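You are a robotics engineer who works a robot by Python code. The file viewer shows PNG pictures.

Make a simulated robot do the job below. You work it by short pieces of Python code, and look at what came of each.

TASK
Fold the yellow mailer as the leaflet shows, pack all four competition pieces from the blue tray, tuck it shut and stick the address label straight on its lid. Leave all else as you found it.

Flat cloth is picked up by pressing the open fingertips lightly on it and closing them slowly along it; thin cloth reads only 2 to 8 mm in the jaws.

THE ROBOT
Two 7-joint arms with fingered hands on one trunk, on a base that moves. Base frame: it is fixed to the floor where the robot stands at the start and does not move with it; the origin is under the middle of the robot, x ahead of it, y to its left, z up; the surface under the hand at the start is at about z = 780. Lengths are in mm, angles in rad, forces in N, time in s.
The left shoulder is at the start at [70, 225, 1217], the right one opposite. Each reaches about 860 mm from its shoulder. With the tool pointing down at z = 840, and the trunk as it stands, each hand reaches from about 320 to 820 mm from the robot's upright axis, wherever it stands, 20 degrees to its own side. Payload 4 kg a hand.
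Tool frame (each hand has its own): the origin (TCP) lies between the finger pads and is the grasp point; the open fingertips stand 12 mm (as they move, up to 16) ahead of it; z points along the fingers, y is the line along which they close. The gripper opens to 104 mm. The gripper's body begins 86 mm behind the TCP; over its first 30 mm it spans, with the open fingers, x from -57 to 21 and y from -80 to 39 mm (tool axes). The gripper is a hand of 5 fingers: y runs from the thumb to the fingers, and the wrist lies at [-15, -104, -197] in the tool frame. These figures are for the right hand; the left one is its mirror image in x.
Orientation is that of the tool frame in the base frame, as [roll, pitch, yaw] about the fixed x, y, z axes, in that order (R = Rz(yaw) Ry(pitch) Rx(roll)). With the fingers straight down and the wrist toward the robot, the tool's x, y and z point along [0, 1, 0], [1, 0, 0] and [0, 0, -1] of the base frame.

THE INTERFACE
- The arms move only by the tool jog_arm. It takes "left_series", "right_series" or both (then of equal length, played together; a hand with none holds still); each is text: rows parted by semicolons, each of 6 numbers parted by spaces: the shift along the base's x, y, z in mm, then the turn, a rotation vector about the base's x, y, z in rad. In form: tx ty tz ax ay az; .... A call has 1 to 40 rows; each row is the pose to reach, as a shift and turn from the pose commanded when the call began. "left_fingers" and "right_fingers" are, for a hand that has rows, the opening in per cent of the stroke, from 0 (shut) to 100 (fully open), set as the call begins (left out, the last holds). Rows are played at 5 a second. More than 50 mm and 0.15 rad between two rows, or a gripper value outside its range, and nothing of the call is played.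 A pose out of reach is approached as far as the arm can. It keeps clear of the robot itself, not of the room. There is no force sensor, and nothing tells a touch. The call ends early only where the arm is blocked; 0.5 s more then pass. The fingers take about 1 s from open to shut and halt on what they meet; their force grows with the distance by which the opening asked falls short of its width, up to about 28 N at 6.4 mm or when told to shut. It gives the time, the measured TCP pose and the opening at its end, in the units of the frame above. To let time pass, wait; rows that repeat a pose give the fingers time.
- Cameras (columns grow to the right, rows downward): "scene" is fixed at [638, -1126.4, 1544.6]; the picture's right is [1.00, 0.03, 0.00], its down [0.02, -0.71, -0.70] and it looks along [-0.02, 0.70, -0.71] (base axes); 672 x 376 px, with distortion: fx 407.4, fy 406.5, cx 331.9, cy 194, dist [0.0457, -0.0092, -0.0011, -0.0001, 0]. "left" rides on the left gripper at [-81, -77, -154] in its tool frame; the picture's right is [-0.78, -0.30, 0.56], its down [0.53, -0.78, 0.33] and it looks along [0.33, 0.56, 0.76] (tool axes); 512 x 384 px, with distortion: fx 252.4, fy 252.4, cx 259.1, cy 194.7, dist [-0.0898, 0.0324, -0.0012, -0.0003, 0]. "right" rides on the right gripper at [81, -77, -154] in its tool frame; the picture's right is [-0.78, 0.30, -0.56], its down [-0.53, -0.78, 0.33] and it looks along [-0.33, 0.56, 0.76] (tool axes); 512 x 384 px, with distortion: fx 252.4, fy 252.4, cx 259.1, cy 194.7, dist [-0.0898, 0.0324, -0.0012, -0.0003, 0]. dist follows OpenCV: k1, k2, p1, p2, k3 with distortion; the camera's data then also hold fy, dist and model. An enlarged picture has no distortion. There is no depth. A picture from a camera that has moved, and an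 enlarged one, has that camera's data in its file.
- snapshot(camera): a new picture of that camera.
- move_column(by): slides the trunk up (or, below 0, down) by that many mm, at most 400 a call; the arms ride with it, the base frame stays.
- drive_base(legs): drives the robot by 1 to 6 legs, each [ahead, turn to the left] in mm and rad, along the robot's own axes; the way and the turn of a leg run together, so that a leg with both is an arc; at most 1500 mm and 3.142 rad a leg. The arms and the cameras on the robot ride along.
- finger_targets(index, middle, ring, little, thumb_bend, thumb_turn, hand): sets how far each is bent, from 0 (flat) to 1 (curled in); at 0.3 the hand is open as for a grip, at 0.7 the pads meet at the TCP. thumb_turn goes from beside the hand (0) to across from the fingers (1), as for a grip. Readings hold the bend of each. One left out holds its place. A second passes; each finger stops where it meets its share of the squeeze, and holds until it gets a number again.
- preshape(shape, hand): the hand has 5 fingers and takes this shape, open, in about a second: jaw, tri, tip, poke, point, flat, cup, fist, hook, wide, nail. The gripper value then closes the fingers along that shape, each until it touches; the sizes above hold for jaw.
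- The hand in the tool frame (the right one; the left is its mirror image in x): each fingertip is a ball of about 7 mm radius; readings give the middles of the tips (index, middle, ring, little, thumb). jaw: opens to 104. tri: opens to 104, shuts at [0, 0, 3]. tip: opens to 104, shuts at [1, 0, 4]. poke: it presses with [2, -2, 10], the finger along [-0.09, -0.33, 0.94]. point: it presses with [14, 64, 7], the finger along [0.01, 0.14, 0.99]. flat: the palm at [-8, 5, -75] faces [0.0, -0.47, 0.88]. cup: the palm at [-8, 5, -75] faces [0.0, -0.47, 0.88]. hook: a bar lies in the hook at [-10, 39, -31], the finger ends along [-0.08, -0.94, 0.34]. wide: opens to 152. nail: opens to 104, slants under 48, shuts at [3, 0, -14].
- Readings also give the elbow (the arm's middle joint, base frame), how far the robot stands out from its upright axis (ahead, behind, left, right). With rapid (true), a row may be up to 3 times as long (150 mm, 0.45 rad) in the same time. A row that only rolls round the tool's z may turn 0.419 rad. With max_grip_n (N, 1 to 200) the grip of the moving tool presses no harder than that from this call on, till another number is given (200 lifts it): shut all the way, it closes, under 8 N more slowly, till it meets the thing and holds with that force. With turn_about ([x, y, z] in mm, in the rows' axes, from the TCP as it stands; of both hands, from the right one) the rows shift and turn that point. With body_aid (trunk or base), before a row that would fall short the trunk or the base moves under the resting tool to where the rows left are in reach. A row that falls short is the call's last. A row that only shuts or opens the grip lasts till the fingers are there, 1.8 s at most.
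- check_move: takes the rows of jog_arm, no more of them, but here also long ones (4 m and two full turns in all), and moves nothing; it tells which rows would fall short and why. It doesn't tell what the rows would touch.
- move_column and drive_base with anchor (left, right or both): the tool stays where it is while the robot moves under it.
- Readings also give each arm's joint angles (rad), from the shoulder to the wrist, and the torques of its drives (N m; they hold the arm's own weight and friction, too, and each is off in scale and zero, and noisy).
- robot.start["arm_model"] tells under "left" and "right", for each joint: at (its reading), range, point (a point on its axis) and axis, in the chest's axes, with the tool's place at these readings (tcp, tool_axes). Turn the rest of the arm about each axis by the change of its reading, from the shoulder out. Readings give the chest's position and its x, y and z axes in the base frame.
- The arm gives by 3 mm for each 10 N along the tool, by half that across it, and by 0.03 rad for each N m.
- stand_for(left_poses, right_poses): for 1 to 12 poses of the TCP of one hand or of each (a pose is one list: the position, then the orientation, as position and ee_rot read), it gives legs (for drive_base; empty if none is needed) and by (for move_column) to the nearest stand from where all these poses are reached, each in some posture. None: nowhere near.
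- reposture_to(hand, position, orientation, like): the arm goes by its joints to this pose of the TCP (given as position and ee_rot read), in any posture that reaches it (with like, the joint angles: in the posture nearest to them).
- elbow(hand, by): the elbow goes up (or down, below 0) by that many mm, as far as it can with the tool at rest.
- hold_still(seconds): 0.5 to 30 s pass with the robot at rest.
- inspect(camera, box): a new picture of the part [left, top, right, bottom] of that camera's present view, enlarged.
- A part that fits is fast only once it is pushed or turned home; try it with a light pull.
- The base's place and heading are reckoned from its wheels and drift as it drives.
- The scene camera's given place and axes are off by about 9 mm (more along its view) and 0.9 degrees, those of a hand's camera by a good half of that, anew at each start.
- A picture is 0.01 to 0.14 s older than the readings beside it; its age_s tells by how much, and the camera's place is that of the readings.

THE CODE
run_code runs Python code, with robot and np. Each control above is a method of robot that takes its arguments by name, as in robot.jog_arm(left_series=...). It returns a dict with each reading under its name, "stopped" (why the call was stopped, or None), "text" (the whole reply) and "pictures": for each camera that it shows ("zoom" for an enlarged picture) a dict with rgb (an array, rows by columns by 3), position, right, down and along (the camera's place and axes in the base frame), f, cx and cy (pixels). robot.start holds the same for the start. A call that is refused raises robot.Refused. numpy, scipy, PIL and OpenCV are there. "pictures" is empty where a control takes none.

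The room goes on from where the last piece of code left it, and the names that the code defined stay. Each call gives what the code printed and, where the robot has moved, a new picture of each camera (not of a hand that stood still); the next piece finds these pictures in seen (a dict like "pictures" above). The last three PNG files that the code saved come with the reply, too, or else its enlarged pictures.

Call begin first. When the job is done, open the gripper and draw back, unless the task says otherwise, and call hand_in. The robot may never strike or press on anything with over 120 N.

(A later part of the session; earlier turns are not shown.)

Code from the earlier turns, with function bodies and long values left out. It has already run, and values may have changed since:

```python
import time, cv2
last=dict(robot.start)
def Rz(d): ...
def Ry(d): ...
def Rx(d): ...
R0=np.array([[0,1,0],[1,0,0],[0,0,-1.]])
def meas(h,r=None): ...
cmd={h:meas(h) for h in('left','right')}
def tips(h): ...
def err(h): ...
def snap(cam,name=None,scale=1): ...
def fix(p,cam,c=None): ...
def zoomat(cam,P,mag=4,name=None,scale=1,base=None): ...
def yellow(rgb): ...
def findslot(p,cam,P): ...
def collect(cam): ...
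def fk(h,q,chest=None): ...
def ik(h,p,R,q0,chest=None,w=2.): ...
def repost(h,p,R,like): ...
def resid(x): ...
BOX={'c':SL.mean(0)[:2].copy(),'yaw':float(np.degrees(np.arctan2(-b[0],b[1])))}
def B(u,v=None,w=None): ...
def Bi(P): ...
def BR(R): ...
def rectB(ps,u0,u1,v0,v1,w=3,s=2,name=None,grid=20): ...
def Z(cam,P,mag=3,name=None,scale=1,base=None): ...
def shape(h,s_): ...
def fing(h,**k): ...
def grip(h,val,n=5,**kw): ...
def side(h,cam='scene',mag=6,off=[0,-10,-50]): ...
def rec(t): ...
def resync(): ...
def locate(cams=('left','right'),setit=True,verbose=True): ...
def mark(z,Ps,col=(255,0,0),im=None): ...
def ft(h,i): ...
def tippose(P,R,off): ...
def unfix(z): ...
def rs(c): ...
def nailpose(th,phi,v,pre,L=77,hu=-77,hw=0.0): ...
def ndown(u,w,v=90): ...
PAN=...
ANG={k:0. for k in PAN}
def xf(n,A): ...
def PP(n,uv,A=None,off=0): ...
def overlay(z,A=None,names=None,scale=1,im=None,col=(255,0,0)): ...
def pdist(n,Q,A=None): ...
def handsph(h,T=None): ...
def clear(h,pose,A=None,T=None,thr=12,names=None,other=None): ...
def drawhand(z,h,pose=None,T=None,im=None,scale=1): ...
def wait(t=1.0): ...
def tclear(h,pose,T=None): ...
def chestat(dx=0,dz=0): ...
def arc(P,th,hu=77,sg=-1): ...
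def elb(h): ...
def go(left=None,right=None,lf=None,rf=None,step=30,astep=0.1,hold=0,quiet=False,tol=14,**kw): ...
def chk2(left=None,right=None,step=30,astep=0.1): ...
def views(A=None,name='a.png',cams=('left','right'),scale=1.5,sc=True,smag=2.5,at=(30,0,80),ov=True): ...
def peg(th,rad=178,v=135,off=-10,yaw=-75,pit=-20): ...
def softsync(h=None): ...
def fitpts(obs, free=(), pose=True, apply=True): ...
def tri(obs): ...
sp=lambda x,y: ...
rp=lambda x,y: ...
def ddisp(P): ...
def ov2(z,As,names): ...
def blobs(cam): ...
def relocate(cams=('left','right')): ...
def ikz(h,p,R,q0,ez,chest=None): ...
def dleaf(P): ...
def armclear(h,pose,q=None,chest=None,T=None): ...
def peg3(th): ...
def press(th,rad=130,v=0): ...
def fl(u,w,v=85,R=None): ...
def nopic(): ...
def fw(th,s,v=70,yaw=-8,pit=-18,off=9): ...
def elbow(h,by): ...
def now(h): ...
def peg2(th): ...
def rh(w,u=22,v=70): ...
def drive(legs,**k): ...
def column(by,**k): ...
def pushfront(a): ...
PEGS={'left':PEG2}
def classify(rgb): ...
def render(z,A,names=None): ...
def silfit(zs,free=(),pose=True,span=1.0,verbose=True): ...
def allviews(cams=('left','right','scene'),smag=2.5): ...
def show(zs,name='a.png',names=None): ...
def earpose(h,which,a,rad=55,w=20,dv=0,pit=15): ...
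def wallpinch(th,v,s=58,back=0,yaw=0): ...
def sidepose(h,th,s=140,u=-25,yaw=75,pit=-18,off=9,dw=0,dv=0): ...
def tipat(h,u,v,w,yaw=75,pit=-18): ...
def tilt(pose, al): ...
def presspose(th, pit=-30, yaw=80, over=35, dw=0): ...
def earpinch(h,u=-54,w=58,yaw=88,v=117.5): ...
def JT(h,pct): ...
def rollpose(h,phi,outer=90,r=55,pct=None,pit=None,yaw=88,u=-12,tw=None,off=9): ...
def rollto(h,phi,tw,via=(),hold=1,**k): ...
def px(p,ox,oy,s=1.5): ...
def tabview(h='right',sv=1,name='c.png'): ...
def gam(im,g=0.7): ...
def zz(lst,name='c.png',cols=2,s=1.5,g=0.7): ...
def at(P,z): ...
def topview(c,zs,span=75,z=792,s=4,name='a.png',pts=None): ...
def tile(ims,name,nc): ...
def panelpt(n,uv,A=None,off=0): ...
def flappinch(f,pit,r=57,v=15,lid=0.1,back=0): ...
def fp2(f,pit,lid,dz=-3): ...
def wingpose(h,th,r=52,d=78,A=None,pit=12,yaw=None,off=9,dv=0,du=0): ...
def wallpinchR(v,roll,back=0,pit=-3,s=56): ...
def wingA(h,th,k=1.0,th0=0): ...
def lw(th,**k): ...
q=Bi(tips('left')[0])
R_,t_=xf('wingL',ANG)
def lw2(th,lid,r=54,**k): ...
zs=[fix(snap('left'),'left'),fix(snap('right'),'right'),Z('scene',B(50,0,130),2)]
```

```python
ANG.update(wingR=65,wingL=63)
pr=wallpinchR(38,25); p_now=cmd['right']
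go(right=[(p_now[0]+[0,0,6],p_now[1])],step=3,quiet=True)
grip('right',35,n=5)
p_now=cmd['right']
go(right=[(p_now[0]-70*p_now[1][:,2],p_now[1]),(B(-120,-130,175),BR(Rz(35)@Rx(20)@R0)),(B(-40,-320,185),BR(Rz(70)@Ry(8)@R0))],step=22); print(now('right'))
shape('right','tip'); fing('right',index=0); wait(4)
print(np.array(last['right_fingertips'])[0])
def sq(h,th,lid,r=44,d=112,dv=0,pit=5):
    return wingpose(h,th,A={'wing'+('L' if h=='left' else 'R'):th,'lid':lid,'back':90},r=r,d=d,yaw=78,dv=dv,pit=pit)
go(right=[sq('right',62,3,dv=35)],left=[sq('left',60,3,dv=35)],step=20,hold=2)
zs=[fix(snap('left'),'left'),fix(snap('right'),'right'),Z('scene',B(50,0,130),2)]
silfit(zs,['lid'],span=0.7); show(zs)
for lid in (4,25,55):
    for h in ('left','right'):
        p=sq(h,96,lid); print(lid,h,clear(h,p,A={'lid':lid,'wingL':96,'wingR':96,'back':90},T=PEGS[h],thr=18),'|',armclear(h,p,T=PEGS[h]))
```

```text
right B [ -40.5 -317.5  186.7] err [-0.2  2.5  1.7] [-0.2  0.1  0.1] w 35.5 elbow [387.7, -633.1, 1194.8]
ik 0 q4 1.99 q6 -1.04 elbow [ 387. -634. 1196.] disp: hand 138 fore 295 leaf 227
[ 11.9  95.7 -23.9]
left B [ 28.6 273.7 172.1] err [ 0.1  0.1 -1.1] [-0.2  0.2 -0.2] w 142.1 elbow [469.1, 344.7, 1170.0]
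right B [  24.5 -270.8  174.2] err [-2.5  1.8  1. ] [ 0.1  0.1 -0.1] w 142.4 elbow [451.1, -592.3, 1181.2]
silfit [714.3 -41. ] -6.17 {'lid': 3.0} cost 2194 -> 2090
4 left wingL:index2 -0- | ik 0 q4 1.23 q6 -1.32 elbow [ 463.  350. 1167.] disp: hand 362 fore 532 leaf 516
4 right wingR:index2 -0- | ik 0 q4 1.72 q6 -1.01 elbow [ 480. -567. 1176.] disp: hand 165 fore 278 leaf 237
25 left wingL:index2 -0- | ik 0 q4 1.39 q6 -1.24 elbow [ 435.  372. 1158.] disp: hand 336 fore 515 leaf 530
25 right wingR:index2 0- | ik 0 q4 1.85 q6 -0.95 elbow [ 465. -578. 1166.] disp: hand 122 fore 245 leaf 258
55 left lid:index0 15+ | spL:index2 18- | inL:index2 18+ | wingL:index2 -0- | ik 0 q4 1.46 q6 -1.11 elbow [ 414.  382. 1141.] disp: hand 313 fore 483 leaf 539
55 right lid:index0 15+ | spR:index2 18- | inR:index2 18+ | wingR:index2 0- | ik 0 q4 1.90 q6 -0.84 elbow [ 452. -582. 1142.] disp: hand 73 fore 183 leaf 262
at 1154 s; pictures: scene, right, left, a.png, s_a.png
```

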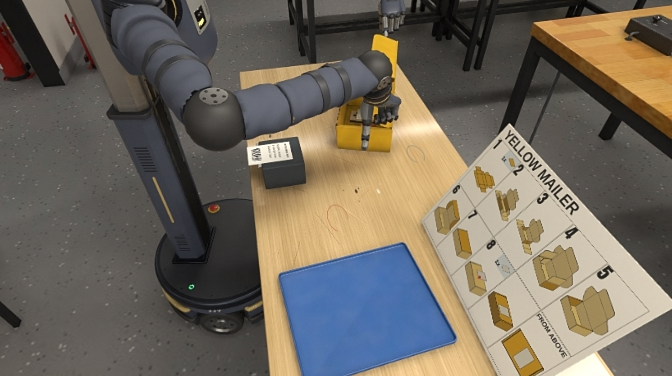

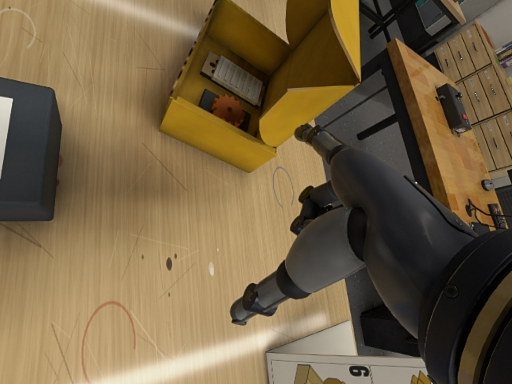

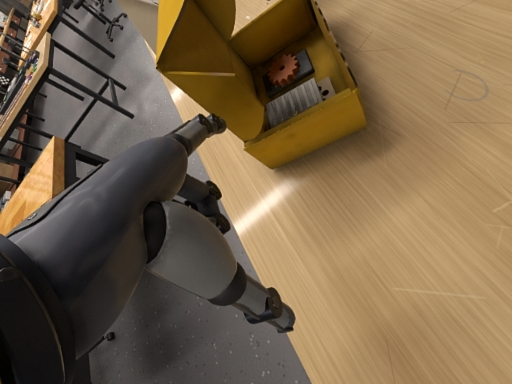

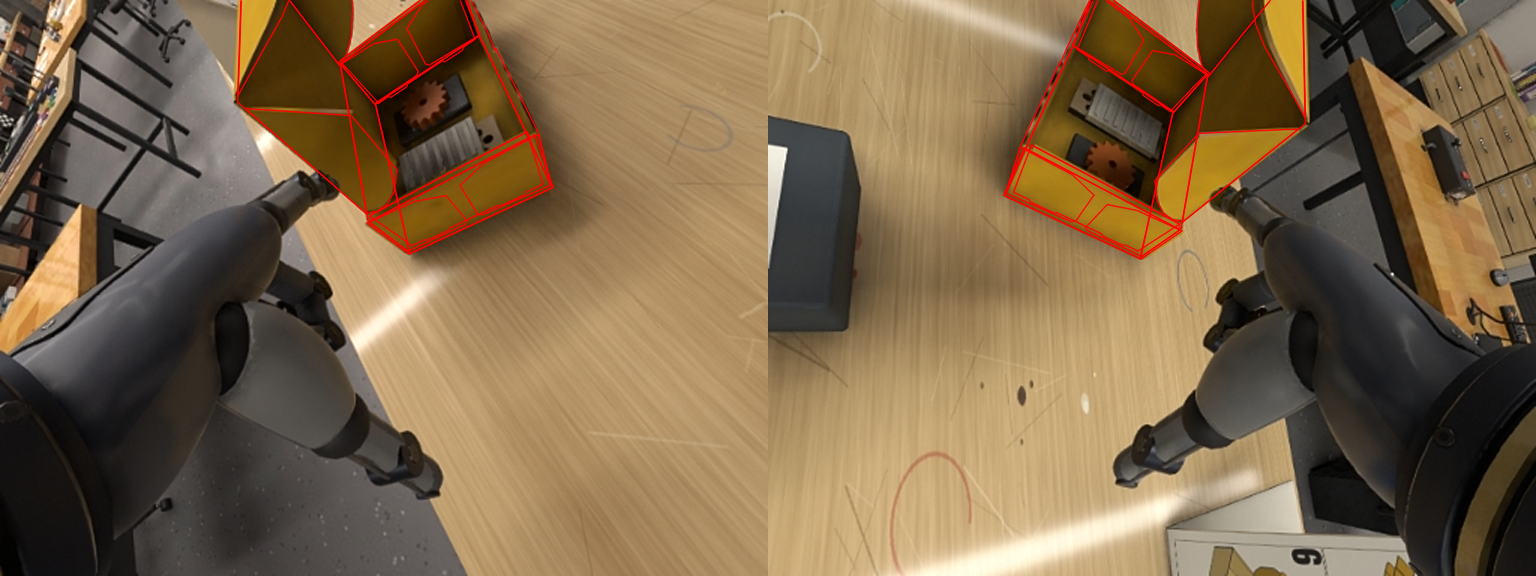

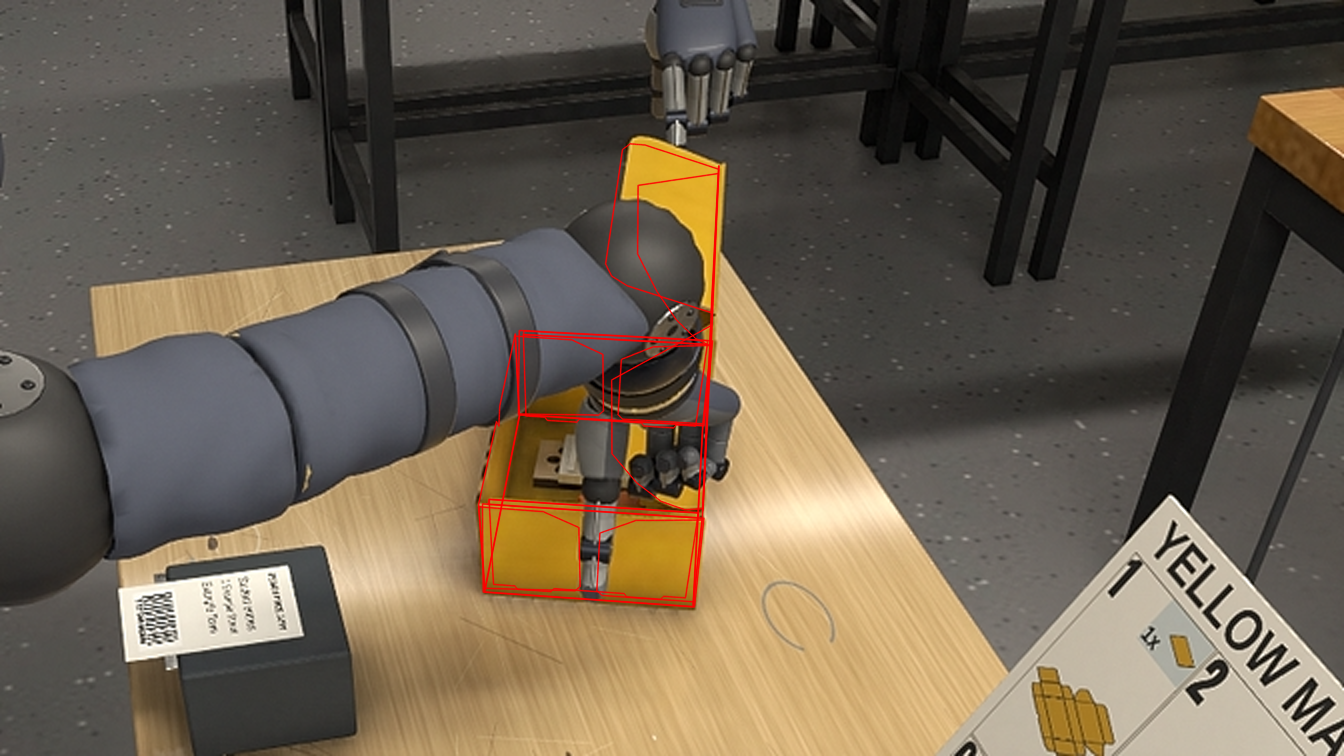

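```python
PEGS['right'][0]=np.array(last['right_fingertips'])[0]
st=[(60,3),(70,3.5),(80,4),(90,4.5),(99,5)]
go(left=[sq('left',t,l) for t,l in st],right=[sq('right',t,l) for t,l in st],step=5,hold=3)
print(Bi(tips('left')[0]),Bi(tips('right')[0]))
ANG.update(wingL=96,wingR=96,lid=5)
zs=[fix(snap('left'),'left'),fix(snap('right'),'right')]; show(zs)
z1=Z('left',B(45,112,105),3); z2=Z('right',B(45,-112,105),3)
tile([gam(overlay(z,scale=1.5,names=['wingL','wingR','inL','inR']),0.8) for z in (z1,z2)],'c.png',2)
```

```text
left B [ 12.7 213.7 169.5] err [-0.5  3.  -1.3] [-0.2  0.2 -0. ] w 144.3 elbow [460.5, 352.1, 1168.4]
right B [  13.4 -210.2  172.4] err [-0.5  0.6  1.2] [0.2 0.  0. ] w 141.1 elbow [483.1, -566.7, 1175.7]
[ 21.  114.7 187.4] [  19.4 -114.   186.1]
at 1159 s; pictures: scene, right, left, a.png, c.png
```

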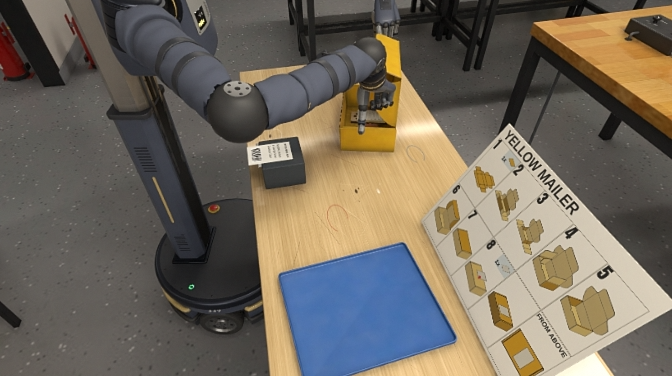

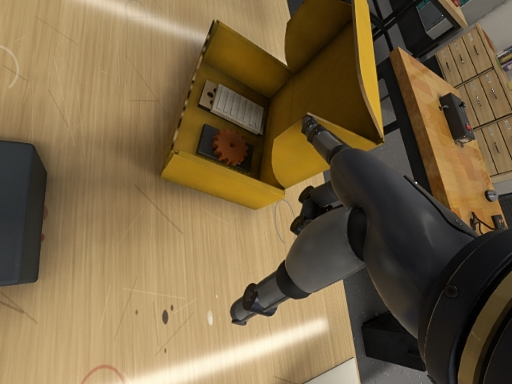

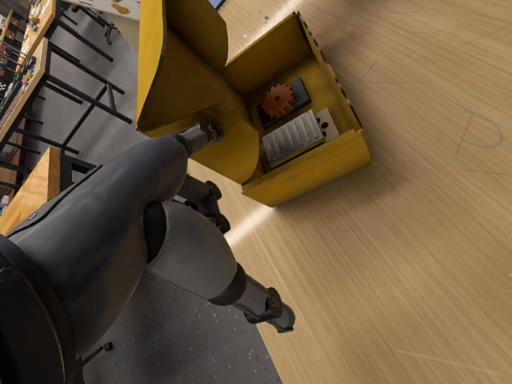

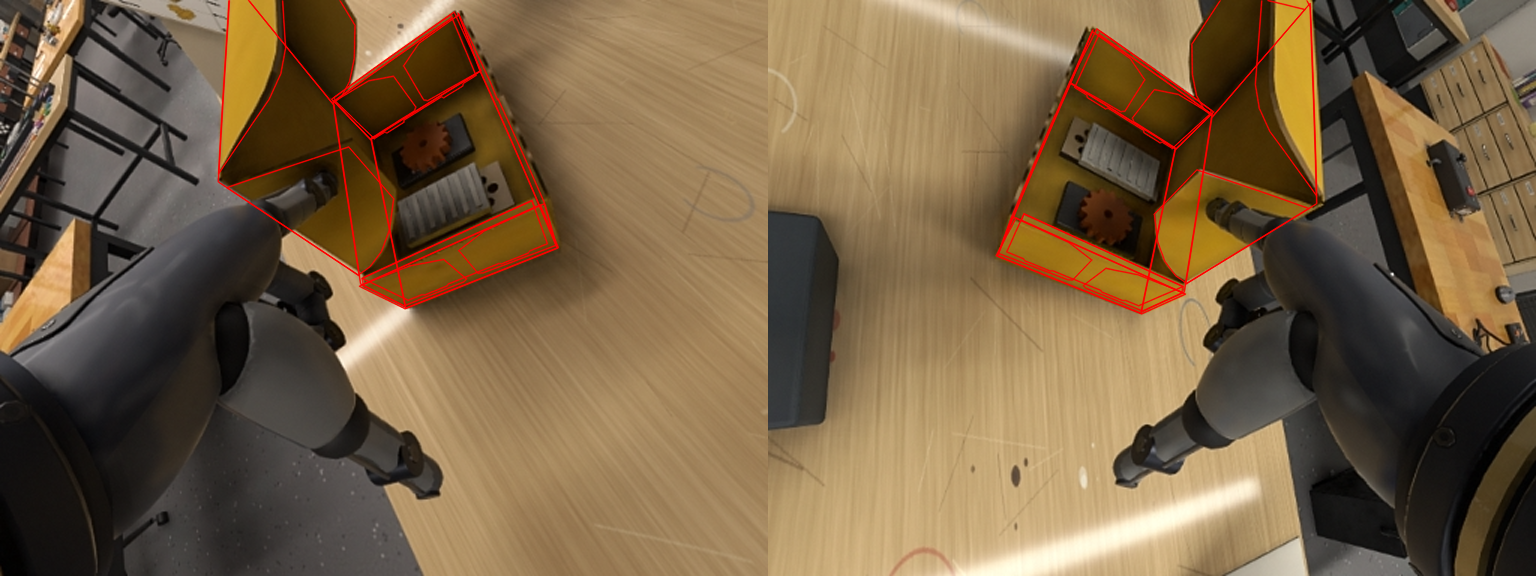

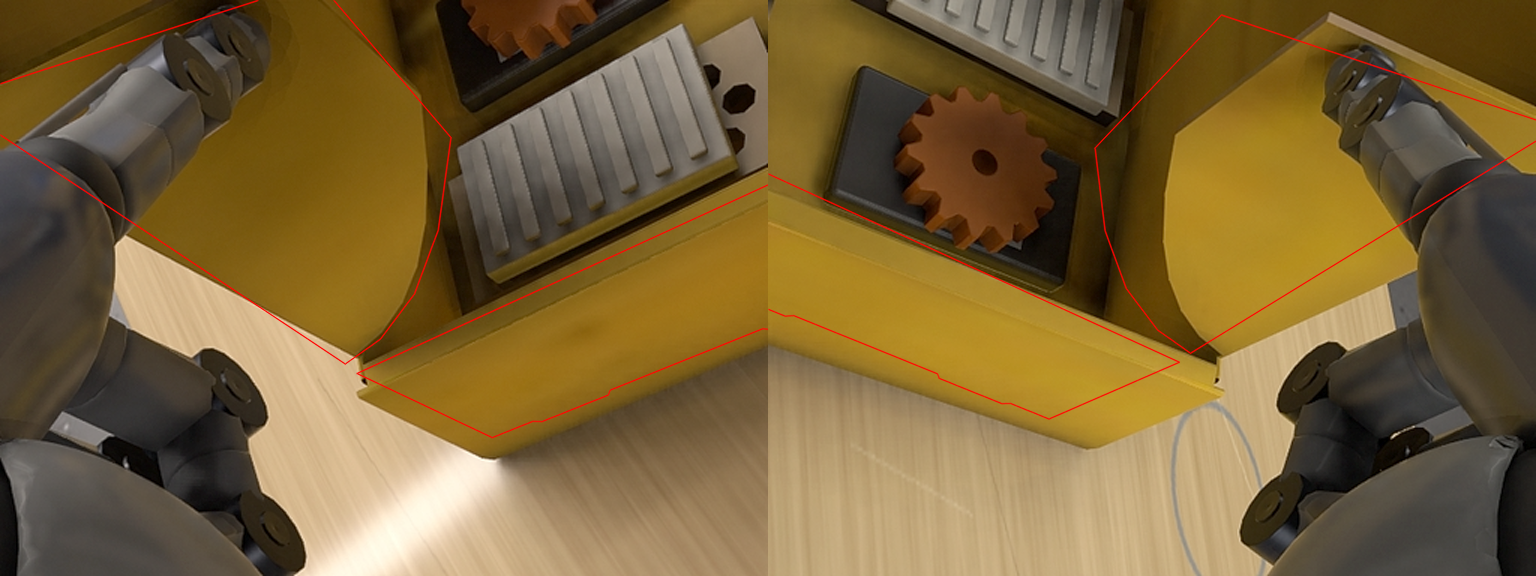

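```python
zs=[fix(snap('left'),'left'),fix(snap('right'),'right'),Z('scene',B(50,0,130),2)]
print(np.array(last['left_fingertips'])[0],np.array(last['right_fingertips'])[0])
silfit(zs,['lid','wingL','wingR'],span=1); show(zs)
for h,n in (('left','wingL'),('right','wingR')):
    q=Bi(tips(h)[0]); R_,t_=xf(n,ANG); print(h,q,(q-t_)@R_)
```

```text
[-12.5  96.7 -26.1] [ 14.1  93.9 -21.6]
silfit [718. -44.] -2.42 {'lid': -0.2, 'wingL': 64.5, 'wingR': 94.9} cost 9111 -> 3422
left [ 24.6 115.9 187.4] [263.2 160.8  19.4]
right [   8.  -112.2  186.1] [ 261.8 -180.1   -6.1]
at 1162 s; pictures: a.png, s_a.png
```

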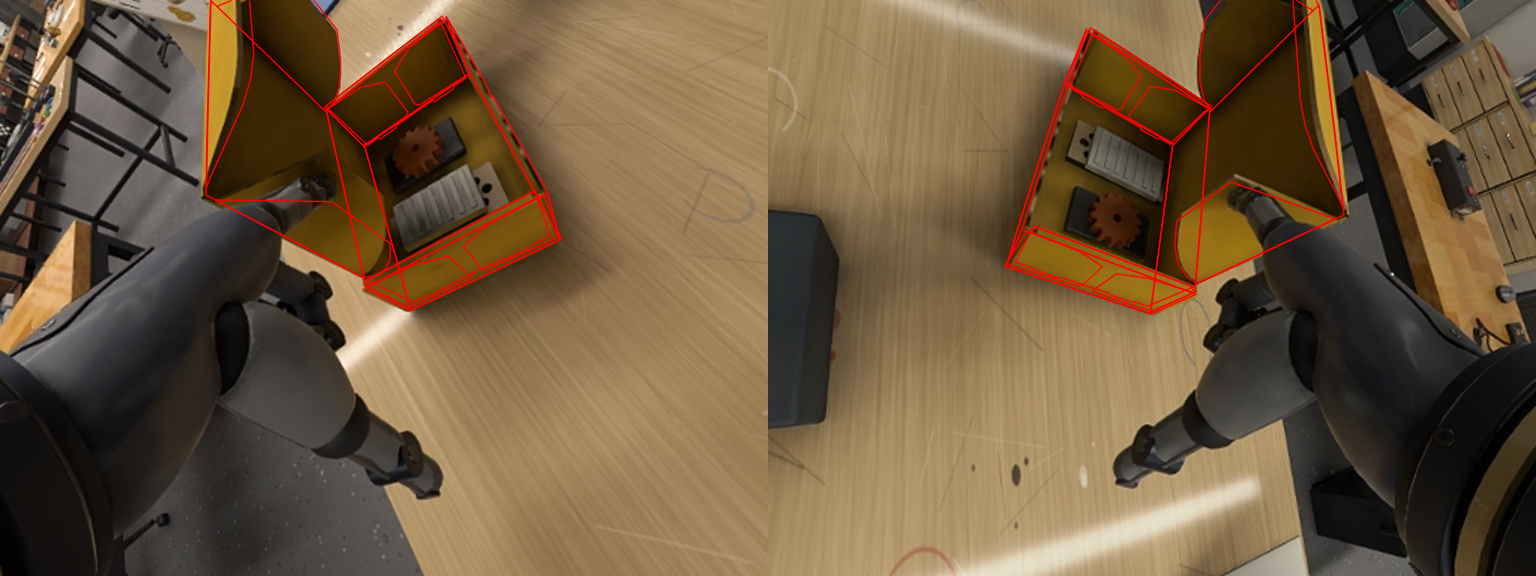

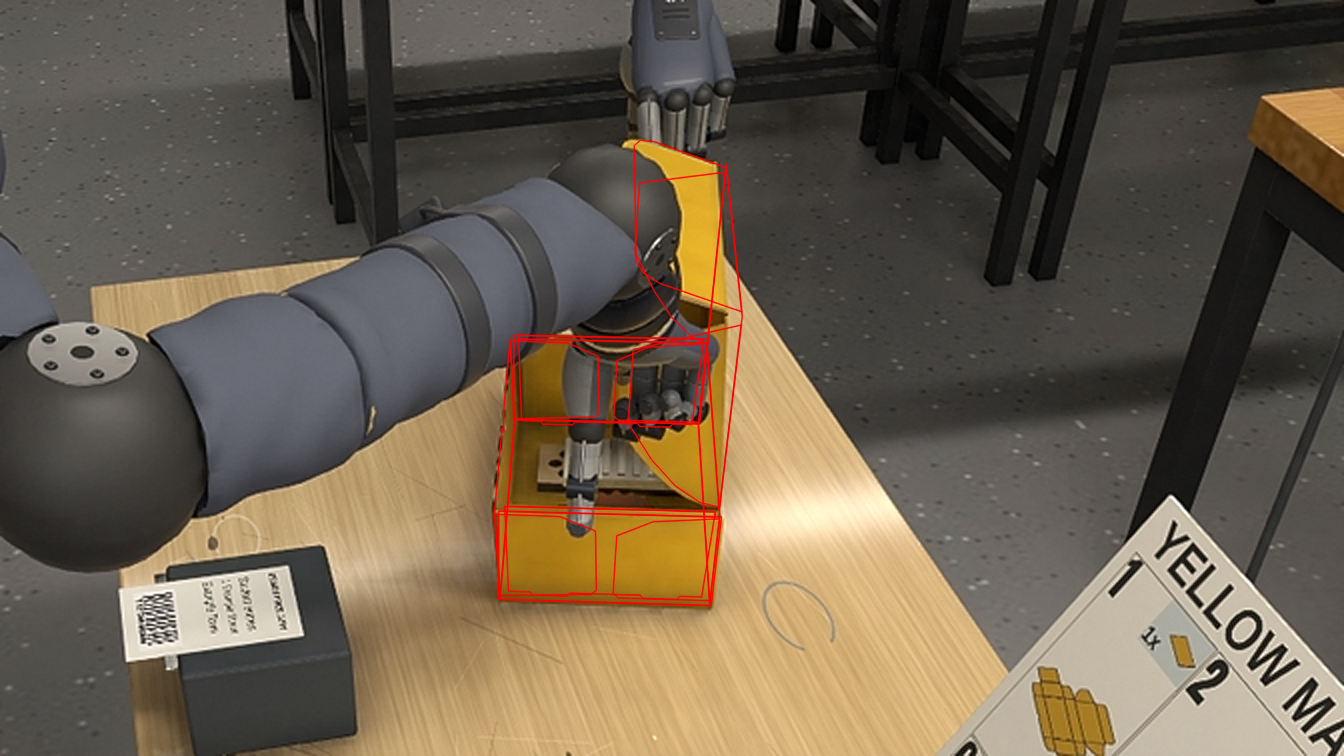

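```python
def shiftB(h,du=0,dv=0,dw=0):
    p,R=cmd[h]; return (p+BR(np.eye(3))@np.array([du,dv,dw],float),R)
go(left=[shiftB('left',3,14),shiftB('left',8,30),shiftB('left',8,75)],right=[shiftB('right',6,-14),shiftB('right',12,-30),shiftB('right',12,-75)],step=7,hold=1)
shape('left','tip'); shape('right','tip')
go(left=[shiftB('left')],right=[shiftB('right')],lf=68,rf=68,hold=8)
TIPL=np.array(last['left_fingertips']); TIPR=np.array(last['right_fingertips']); print(TIPL,TIPR)
ANG.update(wingL=66,wingR=68,lid=2,back=88)
zs=[fix(snap('left'),'left'),fix(snap('right'),'right'),Z('scene',B(50,0,130),2)]
silfit(zs,['lid','back'],span=1); show(zs)
```

```text
left B [ 29.5 288.3 169.6] err [-1.8  1.2 -1.2] [-0.2  0.2 -0.2] w 144.3 elbow [460.7, 357.8, 1171.9]
right B [   6.7 -282.9  171.4] err [-1.5  0.5  0.2] [0.2 0.  0. ] w 142.9 elbow [448.3, -594.5, 1176.9]
left B [ 29.4 288.1 169.7] err [-1.9  1.  -1.1] [-0.2  0.2 -0.2] w 71.2 elbow [460.7, 357.8, 1171.9]
right B [   6.7 -282.8  171.4] err [-1.5  0.6  0.2] [0.2 0.  0. ] w 71.1 elbow [448.3, -594.5, 1176.9]
[[ -0.2  42.1   4.3]
 [  8.9  -4.1 -46.8]
 [ 25.3  -6.8 -54.6]
 [ 36.8  -7.7 -60.8]
 [ -0.9 -42.9   2.5]] [[ -0.2  41.3   3.5]
 [ -8.3  -4.  -47.2]
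 [-24.8  -6.4 -55.5]
 [-35.6  -8.4 -61.2]
 [ -0.4 -43.9   2.9]]
silfit [716.9 -46.7] -1.54 {'lid': 6.5, 'back': 88.0} cost 4301 -> 2322
at 1173 s; pictures: scene, right, left, a.png, s_a.png
```

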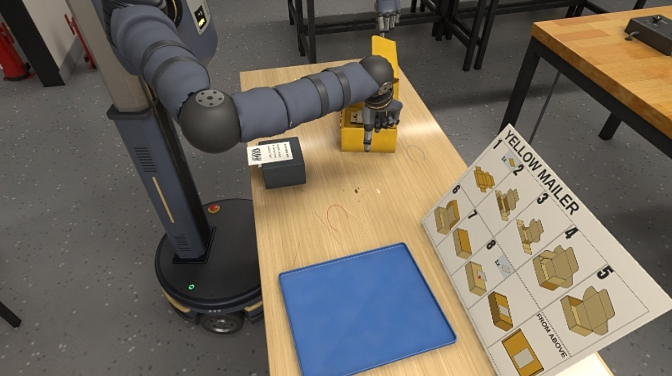

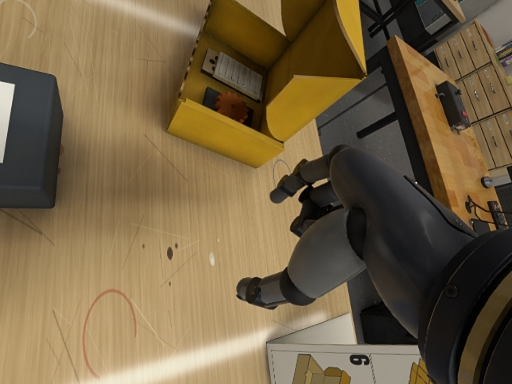

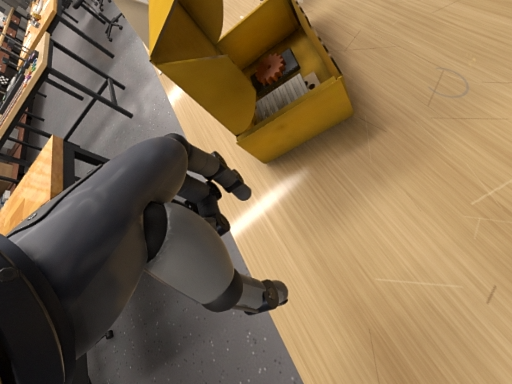

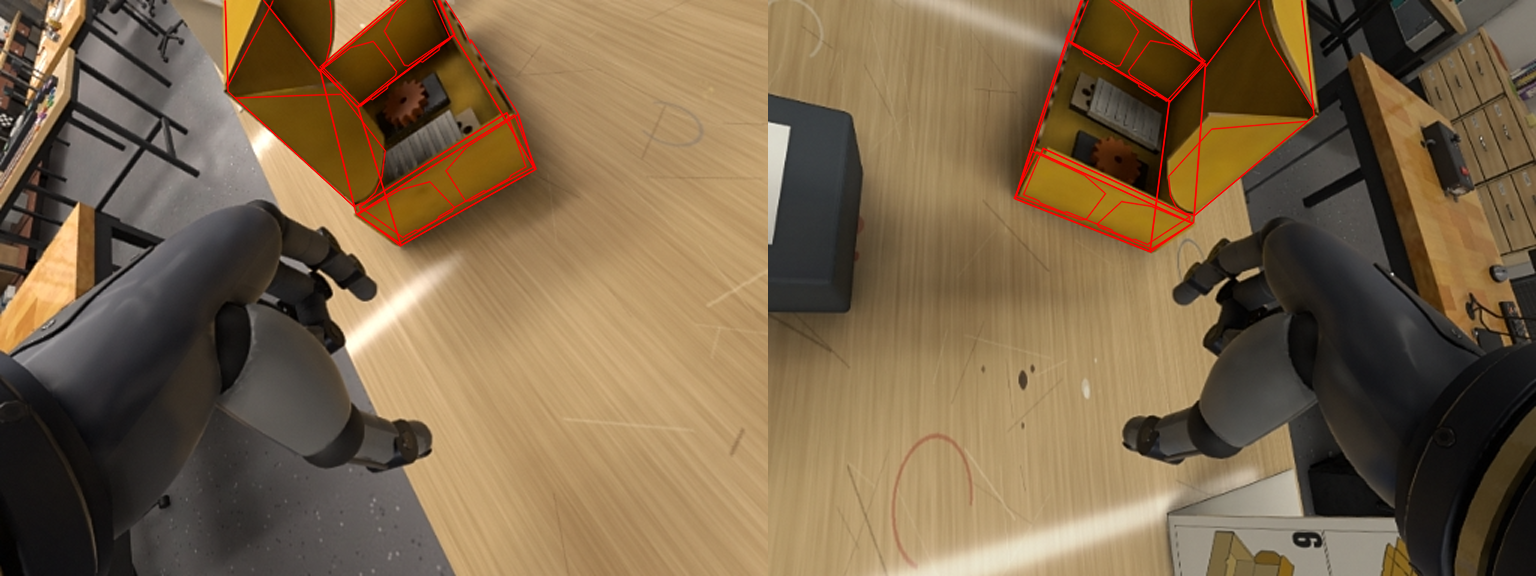

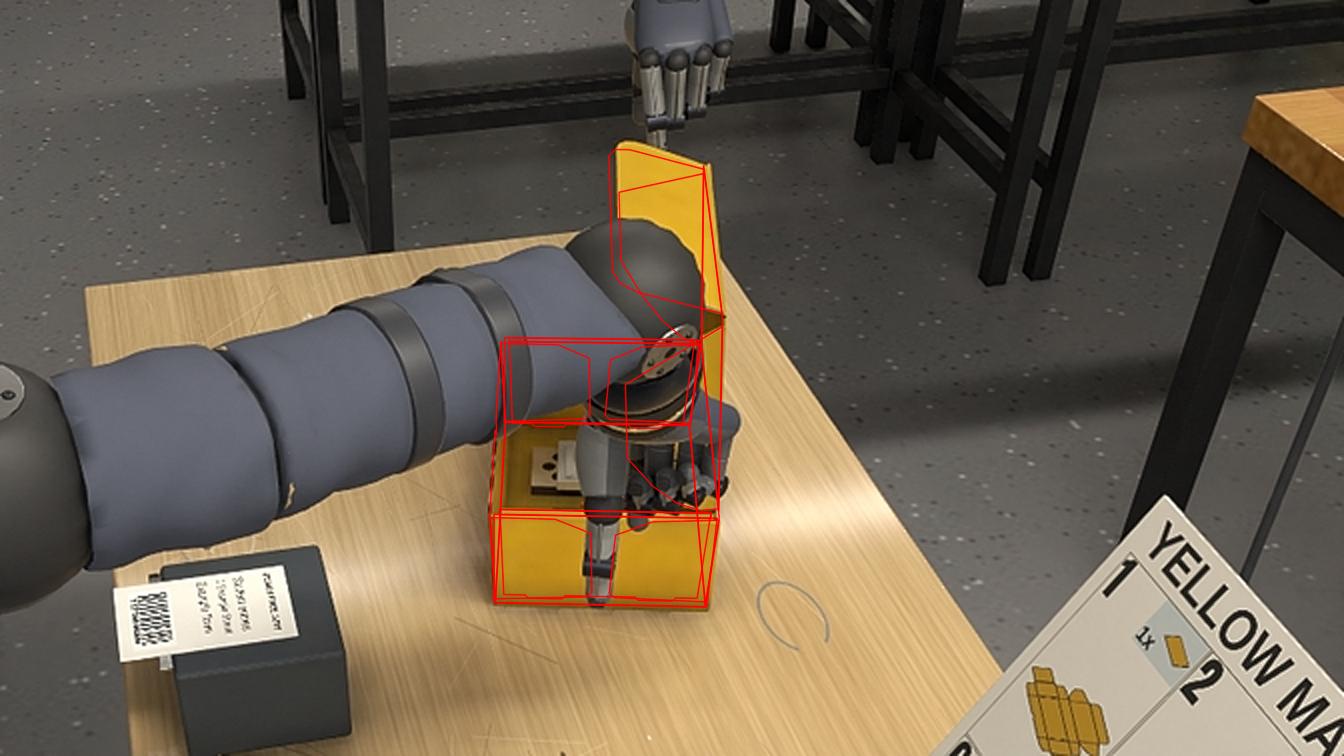

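```python
import inspect as _i
print(BOX,ANG,PAN.keys())
print(meas('left'),meas('right'))
```

```text
{'c': array([716.9, -46.7]), 'yaw': np.float64(-1.54)} {'base': 0.0, 'front': 87, 'back': 88.0, 'lid': 6.5, 'flap': 71, 'feL': 90, 'beL': 90, 'sideL': 90, 'spL': 90, 'inL': 90, 'wingL': 66, 'feR': 90, 'beR': 90, 'sideR': 90, 'spR': 90, 'inR': 90, 'wingR': 68} dict_keys(['base', 'front', 'back', 'lid', 'flap', 'feL', 'beL', 'sideL', 'spL', 'inL', 'wingL', 'feR', 'beR', 'sideR', 'spR', 'inR', 'wingR'])
(array([759.6, 242.6, 950.7]), array([[ 1. ,  0.1, -0. ],
       [ 0.1, -1. ,  0.1],
       [-0. , -0.1, -1. ]])) (array([ 712.8, -326.9,  952.4]), array([[-1. ,  0.3, -0. ],
       [ 0.3,  0.9, -0.1],
       [ 0. , -0.1, -1. ]]))
at 1173 s; pictures: none, as the robot has not moved
```

```python
zs=[fix(snap('left'),'left'),fix(snap('right'),'right'),Z('scene',B(50,0,130),2)]
show(zs)
s=snap('scene'); tile([cv2.resize(s['rgb'],None,fx=2,fy=2,interpolation=cv2.INTER_CUBIC)],'sc.png',1)
print(PAN)
print(TIPL,TIPR)
print(last['text'])
```

```text
{'base': (None, None, None, [(-77, -121), (77, -121), (77, 121), (-77, 121)]), 'front': ('base', (-77, 0), (0, 1), [(-77, -119), (-77, 119), (-154, 119), (-154, 11), (-143, 0), (-154, -11), (-154, -119)]), 'back': ('base', (77, 0), (0, -1), [(77, -119), (155, -119), (155, 119), (77, 119)]), 'lid': ('back', (155, 0), (0, -1), [(155, -111), (305, -111), (305, 111), (155, 111)]), 'flap': ('lid', (305, 0), (0, -1), [(305, -105), (362, -105), (373, -99), (378, -86), (378, 86), (373, 99), (362, 105), (305, 105)]), 'feL': ('front', (0, 119), (1, 0), [(-79, 119), (-79, 186), (-83, 190), (-136, 190), (-149, 165), (-152, 119)]), 'beL': ('back', (0, 119), (1, 0), [(80, 119), (80, 186), (84, 190), (136, 190), (149, 165), (153, 119)]), 'sideL':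 ('base', (0, 121), (1, 0), [(-78, 121), (78, 121), (78, 200), (-78, 200)]), 'spL': ('sideL', (0, 200), (1, 0), [(-74, 200), (74, 200), (74, 206), (-74, 206)]), 'inL': ('spL', (0, 206), (1, 0), [(-74, 206), (74, 206), (71, 282), (55, 282), (53, 285), (28, 285), (26, 282), (-26, 282), (-28, 285), (-53, 285), (-55, 282), (-71, 282)]), 'wingL': ('lid', (0, 111), (1, 0), [(157, 111), (160, 125), (172, 143), (192, 161), (220, 179), (276, 179), (299, 111)]), 'feR': ('front', (0, -119), (-1, 0), [(-79, -119), (-79, -186), (-83, -190), (-136, -190), (-149, -165), (-152, -119)]), 'beR': ('back', (0, -119), (-1, 0), [(80, -119), (80, -186), (84, -190), (136, -190), (149, -165), (153, -119)]), 'sideR': ('base', (0, -121), (-1, 0), [(-78, -121), (78, -121), (78, -200), (-78, -200)]), 'spR': ('sideR', (0, -200), (-1, 0), [(-74, -200), (74, -200), (74, -206), (-74, -206)]), 'inR': ('spR', (0, -206), (-1, 0), [(-74, -206), (74, -206), (71, -282), (55, -282), (53, -285), (28, -285), (26, -282), (-26, -282), (-28, -285), (-53, -285), (-55, -282), (-71, -282)]), 'wingR': ('lid', (0, -111), (-1, 0), [(157, -111), (160, -125), (172, -143), (192, -161), (220, -179), (276, -179), (299, -111)])}
[[ -0.2  42.1   4.3]
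 [  8.9  -4.1 -46.8]
 [ 25.3  -6.8 -54.6]
 [ 36.8  -7.7 -60.8]
 [ -0.9 -42.9   2.5]] [[ -0.2  41.3   3.5]
 [ -8.3  -4.  -47.2]
 [-24.8  -6.4 -55.5]
 [-35.6  -8.4 -61.2]
 [ -0.4 -43.9   2.9]]
t: 1172.8
left_position: [759.6, 242.6, 950.7]
left_ee_rot: [-3.057, 0.004, 0.099]
left_width: 71.2
left_shape: tip
left_bend: [0.43, 0.93, 0.95, 0.96, 0.42, 1.0]
left_fingertips: [[-0.2, 42.1, 4.3], [8.9, -4.1, -46.8], [25.3, -6.8, -54.6], [36.8, -7.7, -60.8], [-0.9, -42.9, 2.5]]
left_joint angles: [1.321, 0.841, -1.328, 1.04, 1.95, -1.41, -1.377]
left_joint torques: [16.85, 0.88, 7.09, 1.94, 0.95, 0.18, 0.01]
left_elbow: [460.7, 357.8, 1171.9]
right_position: [712.8, -326.9, 952.4]
right_ee_rot: [-3.057, -0.001, 2.825]
right_width: 71.1
right_shape: tip
right_bend: [0.43, 0.93, 0.95, 0.96, 0.43, 1.0]
right_fingertips: [[-0.2, 41.3, 3.5], [-8.3, -4.0, -47.2], [-24.8, -6.4, -55.5], [-35.6, -8.4, -61.2], [-0.4, -43.9, 2.9]]
right_joint angles: [1.311, 1.005, -1.419, 1.663, 1.763, -1.054, -0.667]
right_joint torques: [13.51, 1.49, 6.21, 1.07, 0.33, 0.55, 0.12]
right_elbow: [448.3, -594.5, 1176.9]
left joints allow a turn about the tool's z of: [0.873, -4.363]
right joints allow a turn about the tool's z of: [3.316, -2.443]
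trunk travel left (down, up): [-721.0, 219.0]
robot x, y, heading: [174.5, -110.6, 0.032]
stands out: [661.0, 270.0, 528.0, 564.0]
chest position: [173.9, -110.3, 1225.8]
chest axes: [[0.9995, 0.0329, -0.0002], [-0.0329, 0.9995, 0.0], [0.0002, 0.0, 1.0]]
at 1173 s; pictures: a.png, s_a.png, sc.png
```

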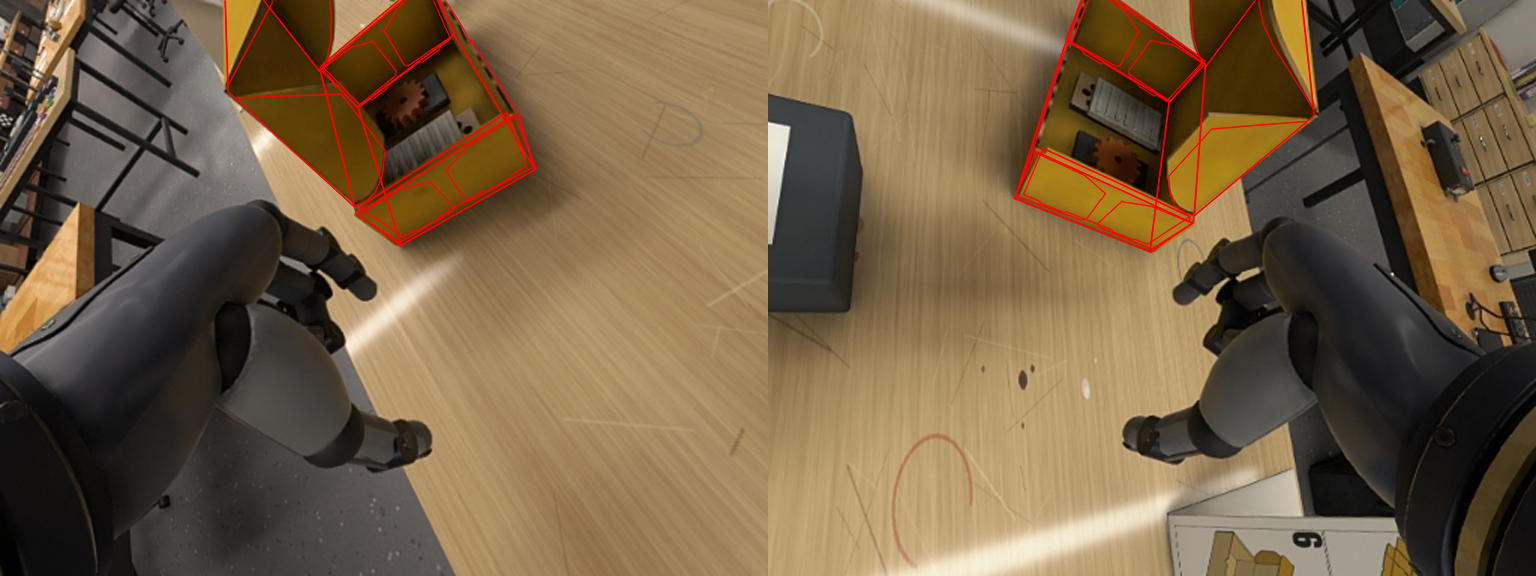

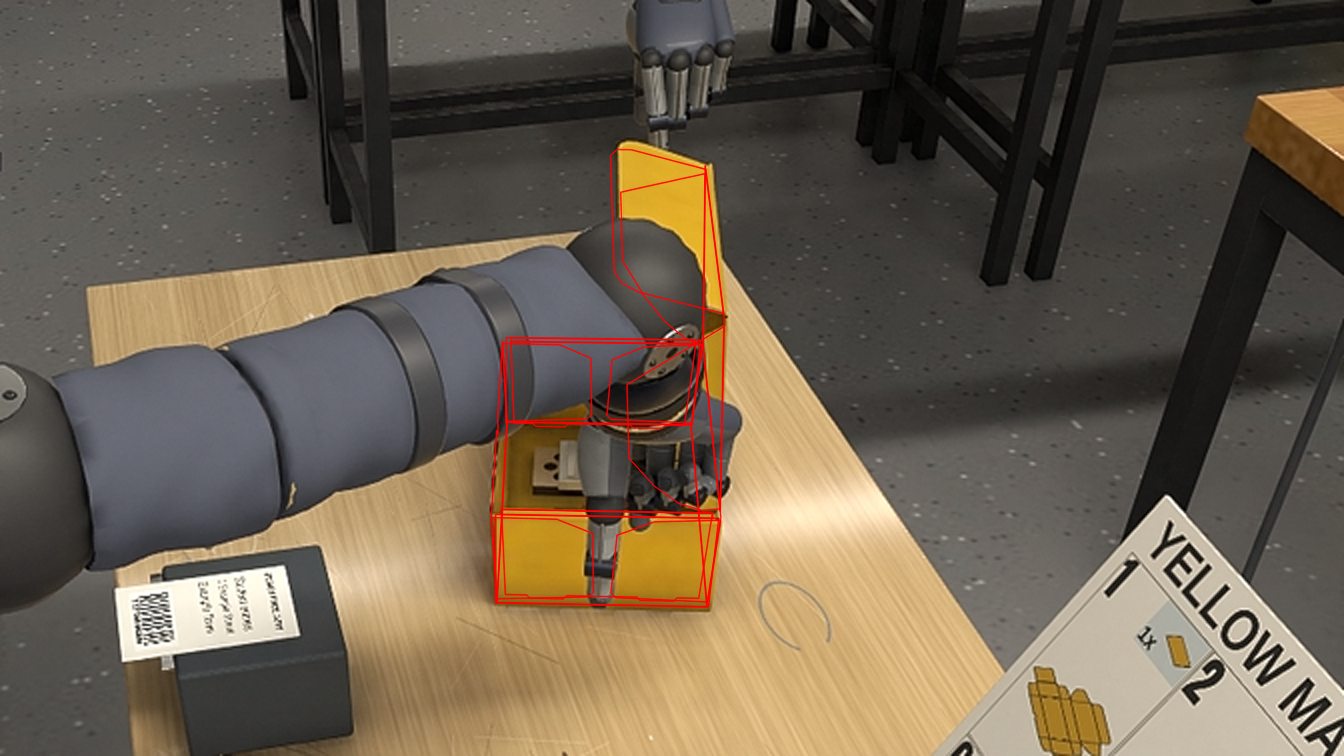

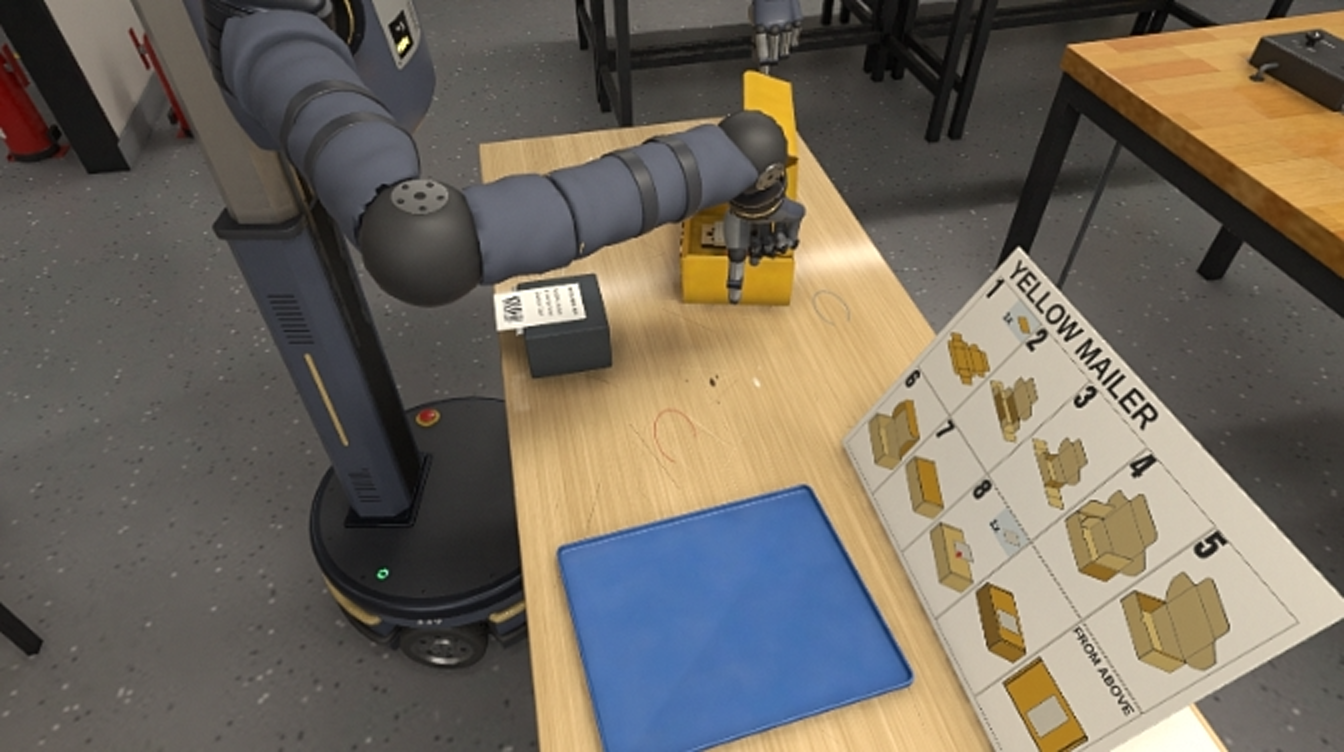

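```python
TT={'left':TIPL,'right':TIPR}
def clp(h,psi,th=95,d=116,r=35,pit=-40,yaw=87,du=0,dv=0,dw=0,back=90):
    sv=1 if h=='left' else -1; n='wing'+('L' if h=='left' else 'R')
    A={n:th,'lid':psi+90-back,'back':back}
    P=PP(n,np.array([155+d,sv*(111+r)],float),A,-9)+[du,sv*dv,dw]
    return tippose(B(P),BR(Rz(-sv*yaw)@Ry(pit)@R0),TT[h][4])
for psi in (5,15,25,35,45,55,60):
    A={'wingL':95,'wingR':95,'lid':psi,'back':90,'flap':71}
    L=clp('left',psi); Rr=clp('right',psi)
    print(psi,'thumb',Bi(L[0]+L[1]@TIPL[4]),'index',Bi(L[0]+L[1]@TIPL[0]))
    print('   L',clear('left',L,A,TIPL,thr=14,other=(Rr,TIPR)))
    print('   R',clear('right',Rr,A,TIPR,thr=14))
    print('   ',armclear('right',Rr,T=TIPR)); print('   ',armclear('left',L,T=TIPL))
```

```text
5 thumb [ 31.4 116.9 191.5] index [ 35.5  50.8 244.7]
   L lid:ring1 14+ | flap:index2 -0- | wingL:thumb2 -1-
   R flap:index2 1- | wingR:thumb2 -0-
    ik 0 q4 1.41 q6 -0.92 elbow [ 484. -507. 1070.] disp: hand 212 fore 205 leaf 185
    ik 0 q4 1.15 q6 -1.25 elbow [ 462.  321. 1097.] disp: hand 342 fore 484 leaf 457
15 thumb [ 12.5 116.9 181.8] index [ 16.7  50.8 235.1]
   L lid:ring1 8- | flap:index2 1- | wingL:thumb2 -0-
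   R lid:ring1 9- | flap:index2 2- | wingR:thumb2 -1-
    ik 0 q4 1.49 q6 -0.87 elbow [ 473. -517. 1064.] disp: hand 196 fore 197 leaf 197
    ik 0 q4 1.24 q6 -1.20 elbow [ 447.  334. 1092.] disp: hand 325 fore 480 leaf 464
25 thumb [ -4.3 116.9 169.1] index [ -0.2  50.8 222.3]
   L lid:middle1 4+ | flap:index2 -0- | wingL:thumb2 -1-
   R lid:middle1 5+ | flap:index2 1- | wingR:thumb2 -0-
    ik 0 q4 1.54 q6 -0.84 elbow [ 461. -525. 1058.] disp: hand 178 fore 186 leaf 206
    ik 0 q4 1.31 q6 -1.17 elbow [ 433.  344. 1087.] disp: hand 308 fore 473 leaf 470
35 thumb [-18.7 116.9 153.6] index [-14.6  50.8 206.8]
   L lid:index2 -2+ | flap:index2 -3- | wingL:thumb2 -1-
   R lid:index2 -0+ | flap:index2 -1- | wingR:thumb2 -0-
    ik 0 q4 1.58 q6 -0.81 elbow [ 451. -529. 1050.] disp: hand 159 fore 171 leaf 212
    ik 0 q4 1.35 q6 -1.14 elbow [ 422.  350. 1082.] disp: hand 293 fore 464 leaf 474
45 thumb [-30.2 116.9 135.8] index [-26.1  50.8 189.1]
   L lid:index2 -4- | flap:index2 -4- | wingL:thumb2 -1-
   R lid:index2 -4- | flap:index2 -4- | wingR:thumb2 -0-
    ik 0 q4 1.60 q6 -0.79 elbow [ 441. -531. 1042.] disp: hand 138 fore 156 leaf 215
    ik 0 q4 1.37 q6 -1.12 elbow [ 413.  353. 1076.] disp: hand 279 fore 453 leaf 478
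55 thumb [-38.5 116.9 116.3] index [-34.3  50.8 169.6]
   L lid:index2 1- | flap:index2 3+ | wingL:thumb2 -0-
   R lid:index2 2- | flap:index2 3+ | wingR:thumb2 -0-
    ik 0 q4 1.60 q6 -0.79 elbow [ 433. -530. 1033.] disp: hand 117 fore 138 leaf 213
    ik 0 q4 1.37 q6 -1.11 elbow [ 407.  353. 1068.] disp: hand 267 fore 444 leaf 479
60 thumb [-41.3 116.9 106.1] index [-37.1  50.8 159.4]
   L lid:index2 4- | flap:index2 8+ | wingL:thumb2 -0-
   R lid:index2 4- | flap:index2 7+ | wingR:thumb2 -1-
    ik 0 q4 1.58 q6 -0.79 elbow [ 430. -529. 1028.] disp: hand 107 fore 129 leaf 212
    ik 0 q4 1.36 q6 -1.11 elbow [ 404.  351. 1064.] disp: hand 262 fore 440 leaf 479
at 1173 s; pictures: none, as the robot has not moved
```

```python
W={}
for h in ('left','right'):
    W[h]=[clp(h,4.5,th=68,d=118,dv=130,dw=25,back=88),clp(h,4.5,th=68,d=118,dv=22,dw=22,back=88)]
    for p in W[h]: print(h,clear(h,p,None,TT[h],thr=25))
print(chk2(left=W['left'],right=W['right']))
go(left=W['left'],right=W['right'],step=25,astep=0.08)
print(now('right'))
zs=[fix(snap('left'),'left'),fix(snap('right'),'right'),Z('scene',B(50,0,130),2)]
show(zs)
```

```text
left 
left wingL:thumb2 21-
right 
right wingR:thumb2 22-
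every row is in reach
left B [ 44.3 121.9 246.1] err [ 0.3 -1.4  0.3] [-0.1  0.2 -0.1] w 71.3 elbow [466.4, 324.2, 1111.0]
right B [  43.7 -121.3  245.3] err [ 1.   1.4 -1.4] [-0.2 -0.  -0.1] w 71.1 elbow [486.8, -527.8, 1097.2]
ik 0 q4 1.39 q6 -0.95 elbow [ 485. -531. 1100.] disp: hand 239 fore 244 leaf 179
at 1176 s; pictures: scene, right, left, a.png, s_a.png
```

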